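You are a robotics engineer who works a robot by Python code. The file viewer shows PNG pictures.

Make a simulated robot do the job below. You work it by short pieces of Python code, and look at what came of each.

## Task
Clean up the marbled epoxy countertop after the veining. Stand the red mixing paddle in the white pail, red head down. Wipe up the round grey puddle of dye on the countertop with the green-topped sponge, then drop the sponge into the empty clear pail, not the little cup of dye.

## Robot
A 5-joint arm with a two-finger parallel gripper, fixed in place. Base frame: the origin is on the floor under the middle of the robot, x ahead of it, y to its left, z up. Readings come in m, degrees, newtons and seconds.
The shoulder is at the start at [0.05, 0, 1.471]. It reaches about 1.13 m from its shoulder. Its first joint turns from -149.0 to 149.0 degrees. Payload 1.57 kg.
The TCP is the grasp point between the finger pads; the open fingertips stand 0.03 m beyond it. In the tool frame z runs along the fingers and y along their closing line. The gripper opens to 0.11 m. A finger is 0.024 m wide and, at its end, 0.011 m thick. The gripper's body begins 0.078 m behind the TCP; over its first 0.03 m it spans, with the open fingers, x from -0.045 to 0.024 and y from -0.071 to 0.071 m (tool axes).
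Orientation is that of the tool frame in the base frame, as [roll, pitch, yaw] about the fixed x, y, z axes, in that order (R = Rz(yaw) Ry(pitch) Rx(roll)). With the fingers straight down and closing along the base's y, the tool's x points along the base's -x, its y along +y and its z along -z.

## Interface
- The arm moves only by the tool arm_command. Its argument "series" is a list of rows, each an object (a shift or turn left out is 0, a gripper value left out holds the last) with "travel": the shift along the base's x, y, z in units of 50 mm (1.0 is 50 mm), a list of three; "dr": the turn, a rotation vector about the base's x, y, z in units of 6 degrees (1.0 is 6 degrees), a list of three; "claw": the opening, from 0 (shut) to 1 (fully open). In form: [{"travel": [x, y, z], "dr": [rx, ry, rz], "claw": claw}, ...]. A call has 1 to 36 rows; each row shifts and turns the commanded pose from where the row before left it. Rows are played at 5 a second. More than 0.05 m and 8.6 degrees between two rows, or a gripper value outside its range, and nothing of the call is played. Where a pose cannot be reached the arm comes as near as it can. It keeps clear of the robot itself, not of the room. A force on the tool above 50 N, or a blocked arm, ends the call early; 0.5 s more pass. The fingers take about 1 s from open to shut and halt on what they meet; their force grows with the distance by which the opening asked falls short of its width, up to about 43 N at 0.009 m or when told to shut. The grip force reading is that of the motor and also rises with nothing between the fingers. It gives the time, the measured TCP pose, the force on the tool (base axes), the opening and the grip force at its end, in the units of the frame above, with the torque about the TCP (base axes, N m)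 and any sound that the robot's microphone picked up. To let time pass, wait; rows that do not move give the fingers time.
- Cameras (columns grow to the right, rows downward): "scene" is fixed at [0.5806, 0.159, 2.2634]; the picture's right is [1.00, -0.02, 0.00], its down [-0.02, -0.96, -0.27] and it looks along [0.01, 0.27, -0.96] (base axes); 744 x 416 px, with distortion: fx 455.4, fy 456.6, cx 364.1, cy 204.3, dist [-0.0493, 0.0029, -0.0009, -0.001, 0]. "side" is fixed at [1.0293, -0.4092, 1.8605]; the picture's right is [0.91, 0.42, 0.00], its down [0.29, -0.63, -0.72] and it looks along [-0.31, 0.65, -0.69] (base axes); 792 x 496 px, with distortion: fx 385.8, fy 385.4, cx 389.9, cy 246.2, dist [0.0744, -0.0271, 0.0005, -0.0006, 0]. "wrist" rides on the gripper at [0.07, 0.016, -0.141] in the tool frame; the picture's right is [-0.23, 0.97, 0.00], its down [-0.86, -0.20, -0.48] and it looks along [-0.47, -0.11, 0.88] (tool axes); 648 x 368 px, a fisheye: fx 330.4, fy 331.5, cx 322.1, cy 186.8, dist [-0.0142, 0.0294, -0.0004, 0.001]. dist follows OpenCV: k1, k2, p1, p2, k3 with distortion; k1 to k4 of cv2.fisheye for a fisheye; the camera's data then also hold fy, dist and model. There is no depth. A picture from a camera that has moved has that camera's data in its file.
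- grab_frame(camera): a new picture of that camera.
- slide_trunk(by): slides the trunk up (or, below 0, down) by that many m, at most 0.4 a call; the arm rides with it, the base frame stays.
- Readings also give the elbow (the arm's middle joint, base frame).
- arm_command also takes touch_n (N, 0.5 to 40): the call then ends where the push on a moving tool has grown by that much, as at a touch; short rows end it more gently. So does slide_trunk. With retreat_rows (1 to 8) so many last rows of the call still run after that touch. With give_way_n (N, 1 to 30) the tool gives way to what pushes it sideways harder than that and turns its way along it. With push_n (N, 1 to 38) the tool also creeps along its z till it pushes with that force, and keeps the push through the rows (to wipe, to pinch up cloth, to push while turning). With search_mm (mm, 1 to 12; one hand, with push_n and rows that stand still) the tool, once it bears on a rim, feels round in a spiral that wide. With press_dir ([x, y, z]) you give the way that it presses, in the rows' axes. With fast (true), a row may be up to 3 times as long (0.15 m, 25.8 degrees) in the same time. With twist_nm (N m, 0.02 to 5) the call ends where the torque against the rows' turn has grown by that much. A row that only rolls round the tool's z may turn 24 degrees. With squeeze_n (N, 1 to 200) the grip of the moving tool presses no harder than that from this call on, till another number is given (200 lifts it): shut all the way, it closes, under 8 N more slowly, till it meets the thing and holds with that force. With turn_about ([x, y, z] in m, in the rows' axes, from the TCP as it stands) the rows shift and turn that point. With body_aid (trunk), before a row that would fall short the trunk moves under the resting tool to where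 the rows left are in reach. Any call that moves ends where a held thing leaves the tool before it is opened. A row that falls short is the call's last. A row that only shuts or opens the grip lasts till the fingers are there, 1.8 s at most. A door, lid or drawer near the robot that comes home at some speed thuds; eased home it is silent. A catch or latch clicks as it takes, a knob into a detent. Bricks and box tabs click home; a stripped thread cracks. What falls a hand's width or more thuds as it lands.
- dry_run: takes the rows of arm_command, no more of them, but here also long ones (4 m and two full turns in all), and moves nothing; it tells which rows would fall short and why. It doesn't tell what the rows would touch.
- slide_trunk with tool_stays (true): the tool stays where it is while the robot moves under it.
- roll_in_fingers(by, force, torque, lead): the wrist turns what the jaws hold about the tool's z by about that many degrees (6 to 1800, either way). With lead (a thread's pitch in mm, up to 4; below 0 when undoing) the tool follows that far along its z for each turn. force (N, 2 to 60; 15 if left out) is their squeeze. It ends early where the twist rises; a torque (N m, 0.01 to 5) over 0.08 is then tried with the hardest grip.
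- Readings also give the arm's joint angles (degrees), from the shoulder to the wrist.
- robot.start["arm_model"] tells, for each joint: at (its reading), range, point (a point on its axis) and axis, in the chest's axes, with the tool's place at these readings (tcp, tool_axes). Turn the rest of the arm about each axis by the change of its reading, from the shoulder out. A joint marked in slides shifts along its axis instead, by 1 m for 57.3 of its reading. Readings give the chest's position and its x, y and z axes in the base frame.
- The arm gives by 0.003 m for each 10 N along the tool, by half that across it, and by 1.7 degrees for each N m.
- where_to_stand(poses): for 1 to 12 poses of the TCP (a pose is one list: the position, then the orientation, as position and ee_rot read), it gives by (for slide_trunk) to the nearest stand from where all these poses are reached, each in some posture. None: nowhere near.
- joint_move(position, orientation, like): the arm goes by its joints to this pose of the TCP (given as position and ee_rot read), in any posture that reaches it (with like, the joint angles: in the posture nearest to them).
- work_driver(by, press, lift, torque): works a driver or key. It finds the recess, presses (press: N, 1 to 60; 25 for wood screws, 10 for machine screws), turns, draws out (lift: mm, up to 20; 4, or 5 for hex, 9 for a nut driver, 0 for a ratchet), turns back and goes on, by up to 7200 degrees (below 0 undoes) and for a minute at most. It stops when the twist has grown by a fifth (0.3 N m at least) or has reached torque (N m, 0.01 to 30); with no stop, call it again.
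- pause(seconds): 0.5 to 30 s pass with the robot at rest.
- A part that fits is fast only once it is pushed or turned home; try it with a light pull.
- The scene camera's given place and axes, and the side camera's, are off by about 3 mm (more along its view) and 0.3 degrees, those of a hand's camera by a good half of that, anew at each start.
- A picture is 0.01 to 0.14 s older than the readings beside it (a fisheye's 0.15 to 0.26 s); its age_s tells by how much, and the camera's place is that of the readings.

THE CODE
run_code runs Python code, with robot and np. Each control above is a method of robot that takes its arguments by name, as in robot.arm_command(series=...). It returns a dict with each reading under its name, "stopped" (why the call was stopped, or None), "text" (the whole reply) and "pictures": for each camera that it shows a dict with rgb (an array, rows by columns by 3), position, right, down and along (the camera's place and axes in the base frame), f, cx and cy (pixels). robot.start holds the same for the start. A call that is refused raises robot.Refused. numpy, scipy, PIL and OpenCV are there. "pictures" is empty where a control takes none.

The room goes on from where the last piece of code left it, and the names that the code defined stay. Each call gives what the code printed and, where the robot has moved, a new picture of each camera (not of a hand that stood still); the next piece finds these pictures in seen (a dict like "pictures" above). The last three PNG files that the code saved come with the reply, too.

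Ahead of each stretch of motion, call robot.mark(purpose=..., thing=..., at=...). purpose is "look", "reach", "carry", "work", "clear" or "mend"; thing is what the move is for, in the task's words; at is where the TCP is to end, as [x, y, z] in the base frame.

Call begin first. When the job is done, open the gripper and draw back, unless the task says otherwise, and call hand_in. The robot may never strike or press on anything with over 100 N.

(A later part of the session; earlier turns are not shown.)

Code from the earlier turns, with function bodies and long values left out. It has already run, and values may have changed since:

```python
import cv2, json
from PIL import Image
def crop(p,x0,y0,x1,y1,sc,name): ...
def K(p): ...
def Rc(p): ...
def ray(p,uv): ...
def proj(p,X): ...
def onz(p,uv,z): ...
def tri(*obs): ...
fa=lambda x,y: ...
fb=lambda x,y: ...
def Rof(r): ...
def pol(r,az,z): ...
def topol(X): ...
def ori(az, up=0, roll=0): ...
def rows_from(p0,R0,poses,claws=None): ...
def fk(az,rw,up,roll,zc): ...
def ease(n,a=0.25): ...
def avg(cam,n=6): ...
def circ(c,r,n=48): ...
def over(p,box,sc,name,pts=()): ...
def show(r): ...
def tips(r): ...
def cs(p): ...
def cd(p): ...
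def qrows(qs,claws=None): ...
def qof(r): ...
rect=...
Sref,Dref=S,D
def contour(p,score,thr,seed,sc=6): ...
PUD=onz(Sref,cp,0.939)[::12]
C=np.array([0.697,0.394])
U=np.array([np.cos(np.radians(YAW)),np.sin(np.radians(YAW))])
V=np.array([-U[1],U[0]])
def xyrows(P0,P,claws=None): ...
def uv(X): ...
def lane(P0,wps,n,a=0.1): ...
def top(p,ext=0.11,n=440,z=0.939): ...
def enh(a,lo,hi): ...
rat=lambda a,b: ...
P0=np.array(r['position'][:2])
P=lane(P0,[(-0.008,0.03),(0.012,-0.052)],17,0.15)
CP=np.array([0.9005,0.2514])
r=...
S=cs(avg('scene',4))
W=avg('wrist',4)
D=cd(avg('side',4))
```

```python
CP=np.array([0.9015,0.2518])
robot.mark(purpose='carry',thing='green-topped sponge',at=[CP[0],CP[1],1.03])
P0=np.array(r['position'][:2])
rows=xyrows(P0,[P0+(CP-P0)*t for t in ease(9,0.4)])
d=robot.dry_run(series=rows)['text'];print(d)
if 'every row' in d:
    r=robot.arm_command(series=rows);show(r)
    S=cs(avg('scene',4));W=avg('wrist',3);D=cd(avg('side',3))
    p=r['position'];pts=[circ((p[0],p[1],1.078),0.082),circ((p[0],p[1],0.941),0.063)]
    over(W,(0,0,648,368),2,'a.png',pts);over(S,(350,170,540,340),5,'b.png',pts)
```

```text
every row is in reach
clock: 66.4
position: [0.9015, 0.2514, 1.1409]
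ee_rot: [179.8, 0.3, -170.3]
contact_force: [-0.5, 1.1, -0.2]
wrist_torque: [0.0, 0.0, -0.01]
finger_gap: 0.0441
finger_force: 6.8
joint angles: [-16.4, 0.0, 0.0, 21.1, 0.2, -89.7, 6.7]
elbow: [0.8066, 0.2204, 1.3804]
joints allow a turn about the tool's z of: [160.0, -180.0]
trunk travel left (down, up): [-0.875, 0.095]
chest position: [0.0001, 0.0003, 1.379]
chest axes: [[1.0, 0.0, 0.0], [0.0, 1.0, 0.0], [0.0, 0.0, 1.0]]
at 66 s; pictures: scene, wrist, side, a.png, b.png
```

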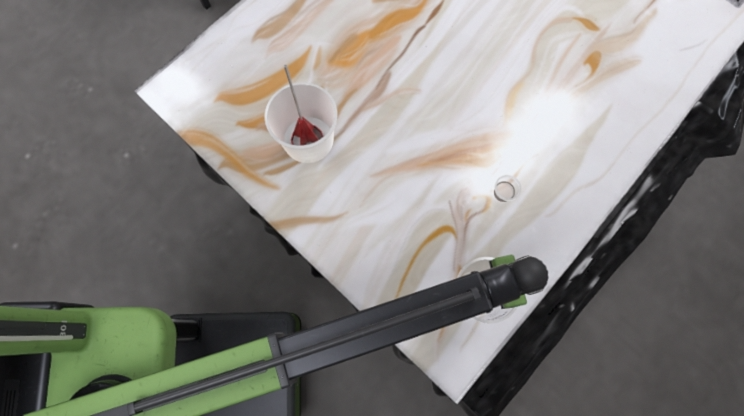

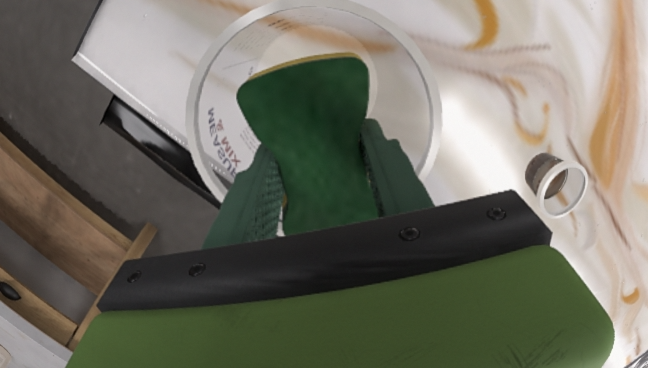

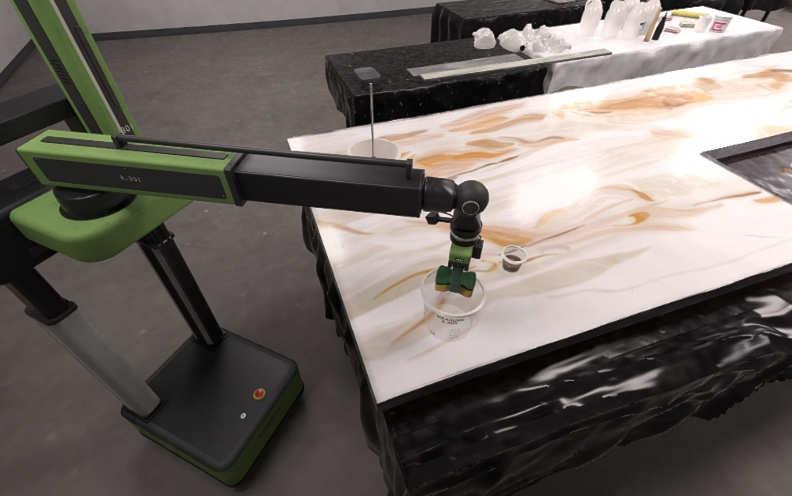

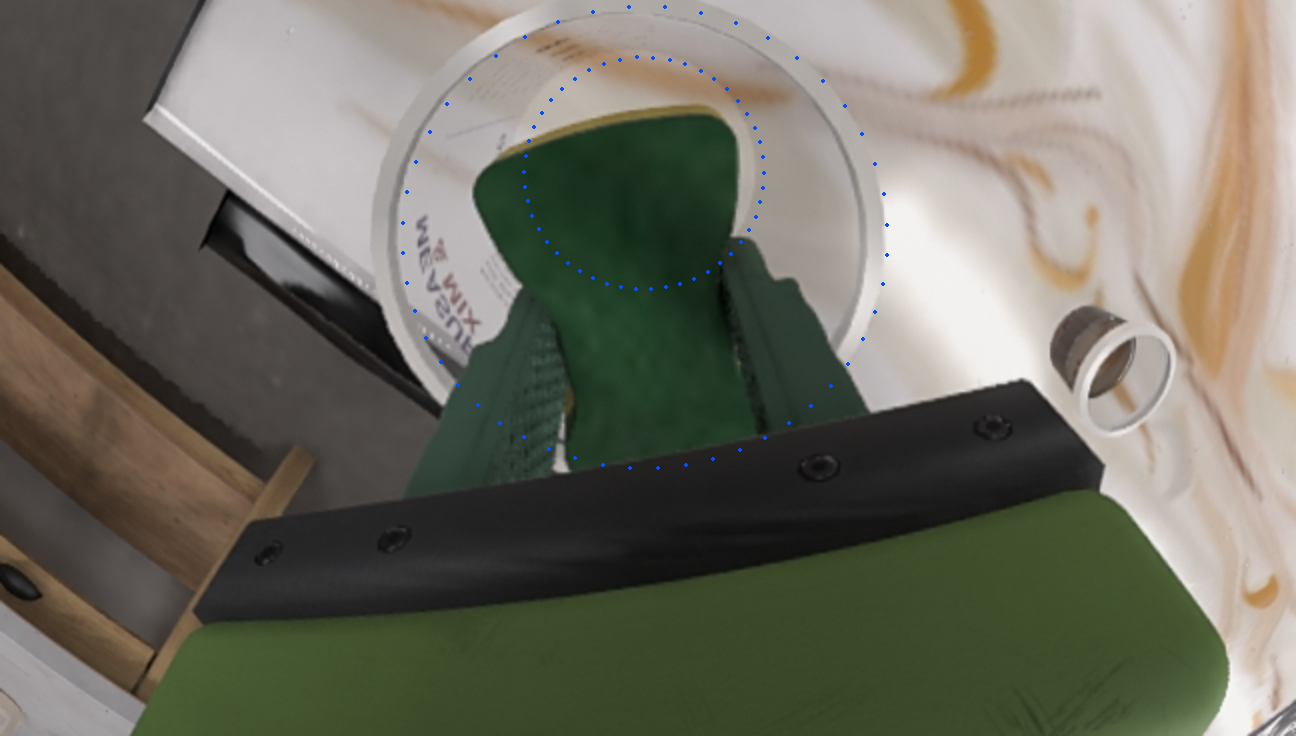

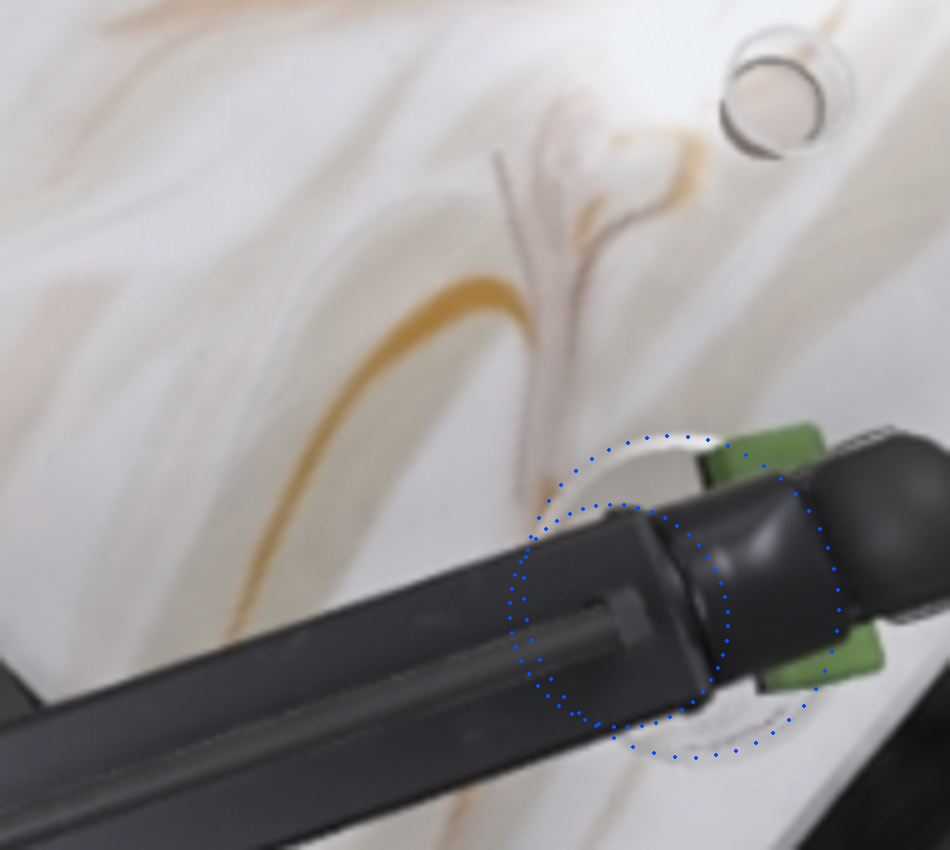

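```python
r=robot.slide_trunk(by=-0.10);show(r)
if not r['stopped']:
    robot.mark(purpose='clear',thing='green-topped sponge',at=[CP[0],CP[1],1.22])
    r=robot.arm_command(series=[{'claw':0.74}]);show(r)
```

```text
clock: 68.0
position: [0.9014, 0.2513, 1.0417]
ee_rot: [179.8, 0.4, -170.4]
contact_force: [0.4, -0.7, -1.4]
wrist_torque: [-0.05, 0.01, 0.02]
finger_gap: 0.0441
finger_force: 7.4
joint angles: [-16.4, 0.0, 0.0, 21.0, 0.2, -89.7, 6.7]
elbow: [0.8054, 0.2234, 1.2784]
trunk travel left (down, up): [-0.775, 0.195]
chest position: [0.0004, 0.0006, 1.2791]
chest axes: [[1.0, 0.0, 0.0], [0.0, 1.0, 0.0], [0.0, 0.0, 1.0]]
clock: 69.1
position: [0.9014, 0.2512, 1.0419]
ee_rot: [179.8, 0.4, -170.4]
contact_force: [-0.4, 0.4, 0.4]
mean force: [0.16, -0.04, -0.07]
wrist_torque: [0.02, 0.0, 0.01]
finger_gap: 0.081
finger_force: 0.1
joint angles: [-16.4, 0.0, 0.0, 21.0, 0.2, -89.7, 6.7]
elbow: [0.8054, 0.2234, 1.2784]
joints allow a turn about the tool's z of: [160.0, -170.0]
trunk travel left (down, up): [-0.775, 0.195]
chest position: [0.0004, 0.0005, 1.2793]
chest axes: [[1.0, 0.0, 0.0], [0.0, 1.0, 0.0], [0.0, 0.0, 1.0]]
at 69 s; pictures: scene, wrist, side
```

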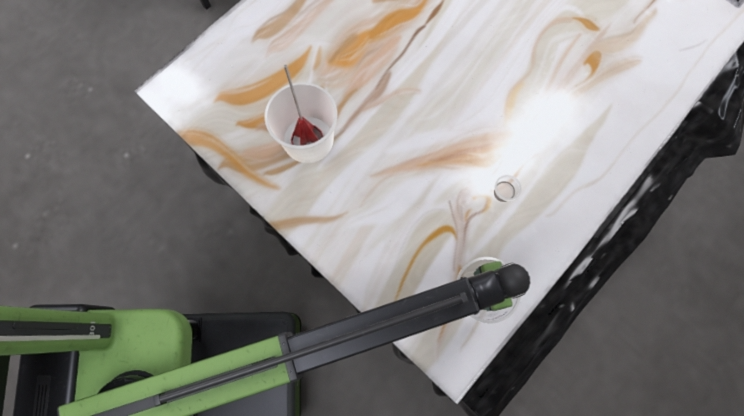

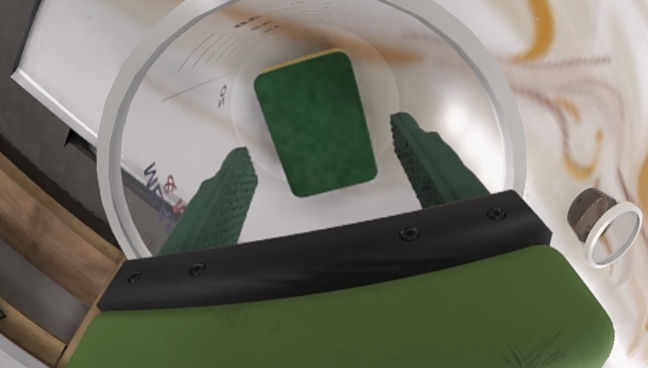

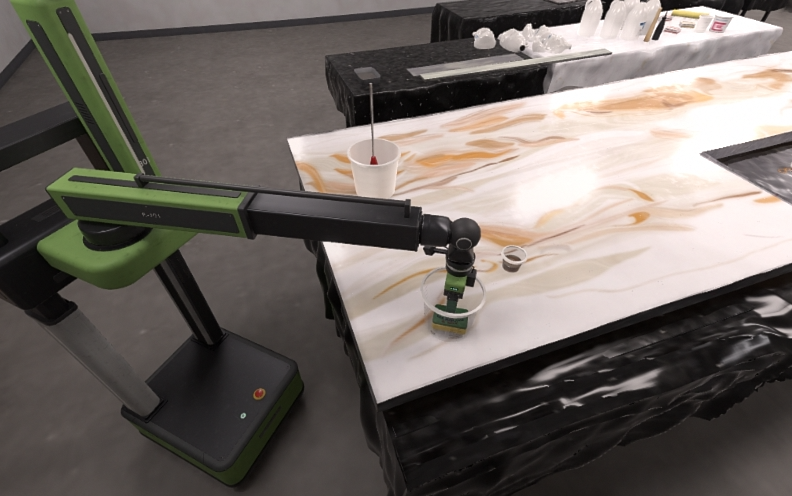

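```python
r=robot.slide_trunk(by=0.185);show(r)
S=cs(avg('scene',4));D=cd(avg('side',4))
over(S,(250,50,550,330),4,'a.png');over(D,(320,70,560,350),4,'b.png')
```

```text
clock: 71.7
position: [0.9011, 0.2515, 1.2274]
ee_rot: [179.8, 0.4, -170.4]
contact_force: [-0.3, -0.5, -0.7]
wrist_torque: [-0.02, 0.01, -0.02]
finger_gap: 0.081
finger_force: 0.0
joint angles: [-16.4, 0.0, 0.0, 21.0, 0.2, -89.7, 6.8]
elbow: [0.8074, 0.22, 1.4674]
trunk travel left (down, up): [-0.96, 0.01]
chest position: [-0.0006, -0.0008, 1.465]
chest axes: [[1.0, 0.0, 0.0], [0.0, 1.0, -0.0001], [0.0, 0.0001, 1.0]]
at 72 s; pictures: scene, wrist, side, a.png, b.png
```

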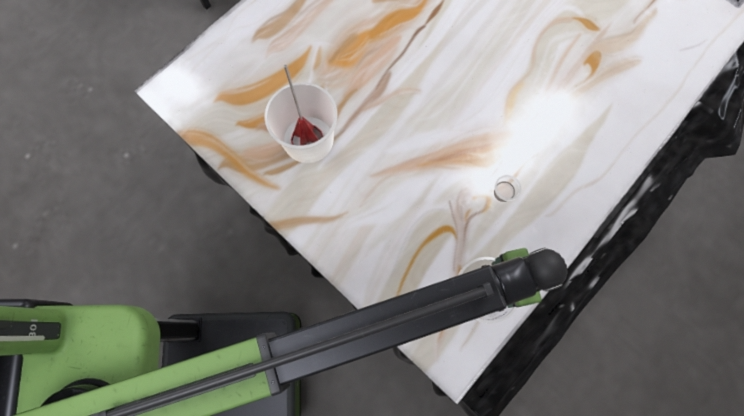

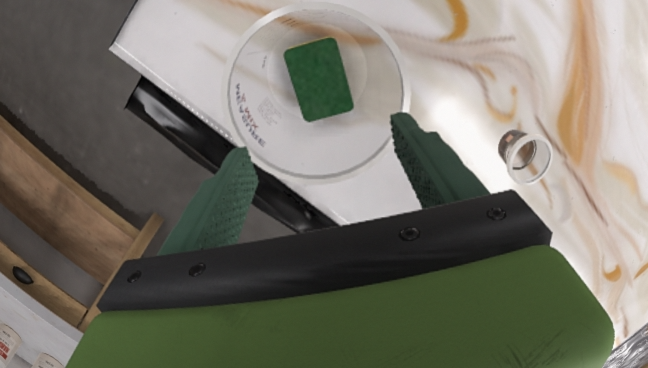

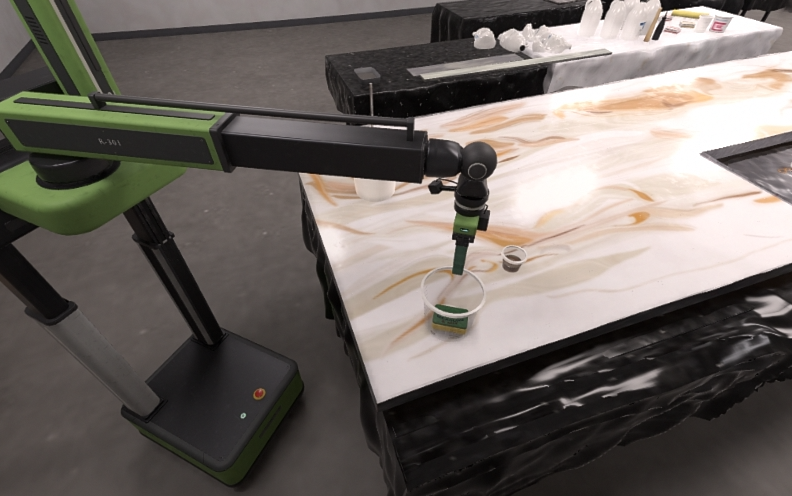

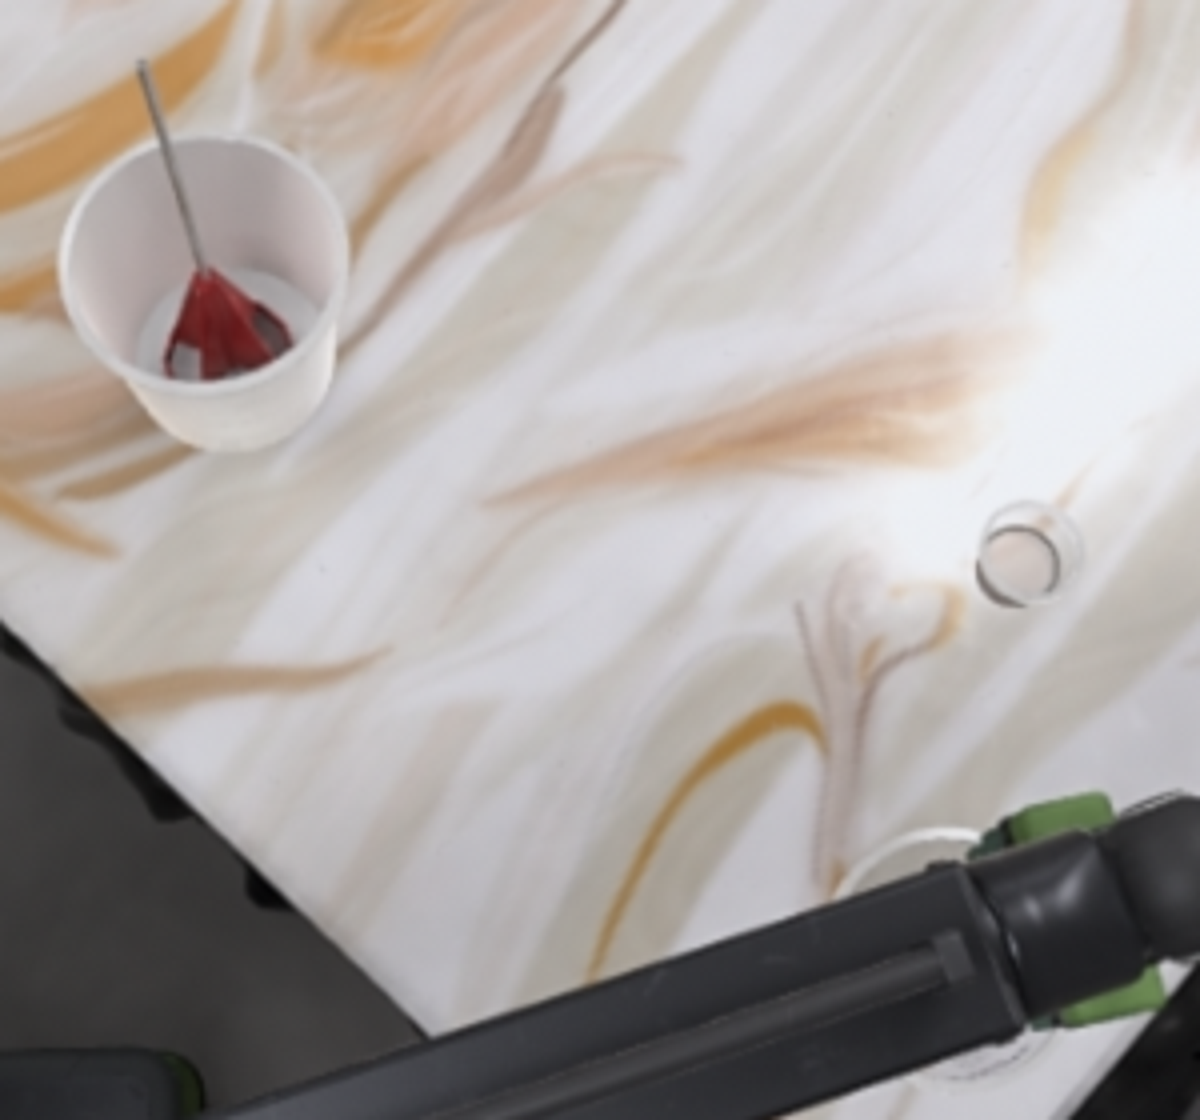

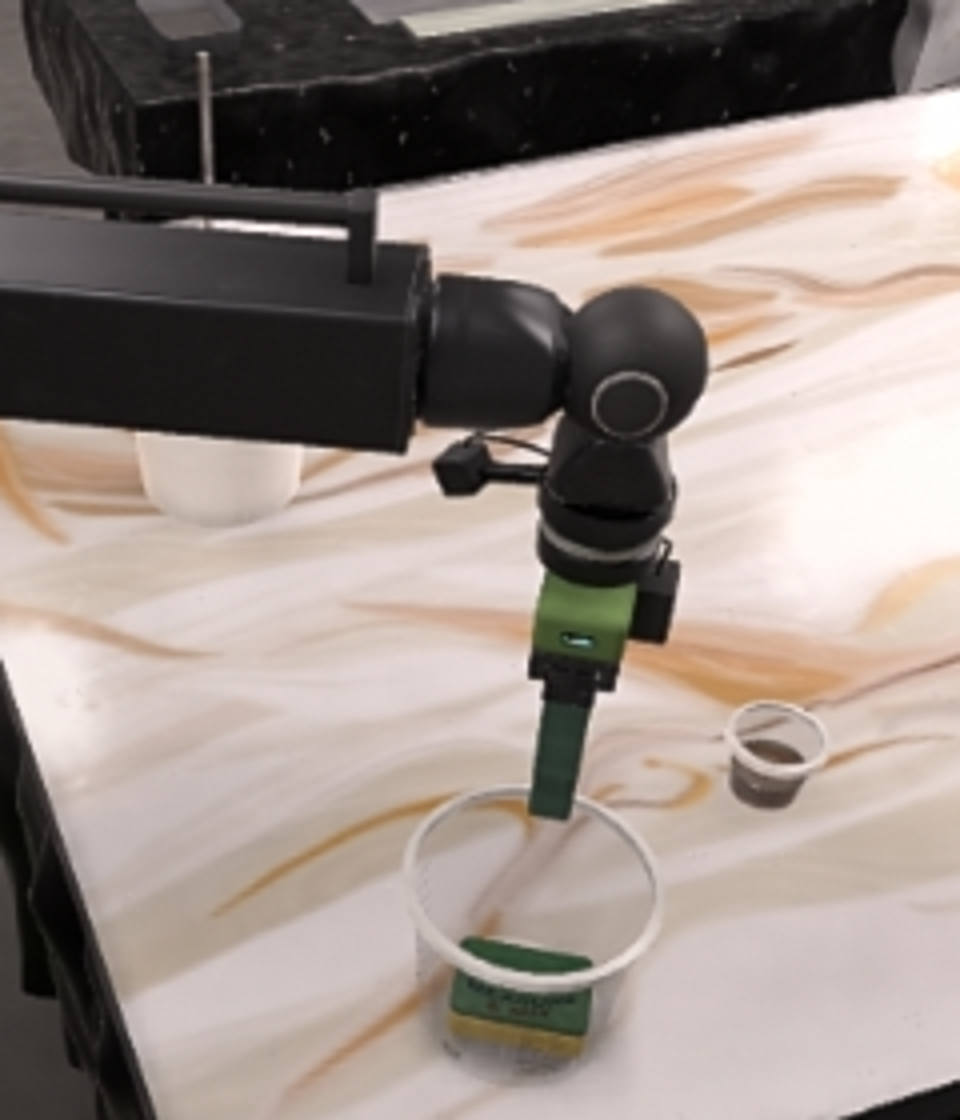

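Request:
hand_in()

```text
Handed in.
```

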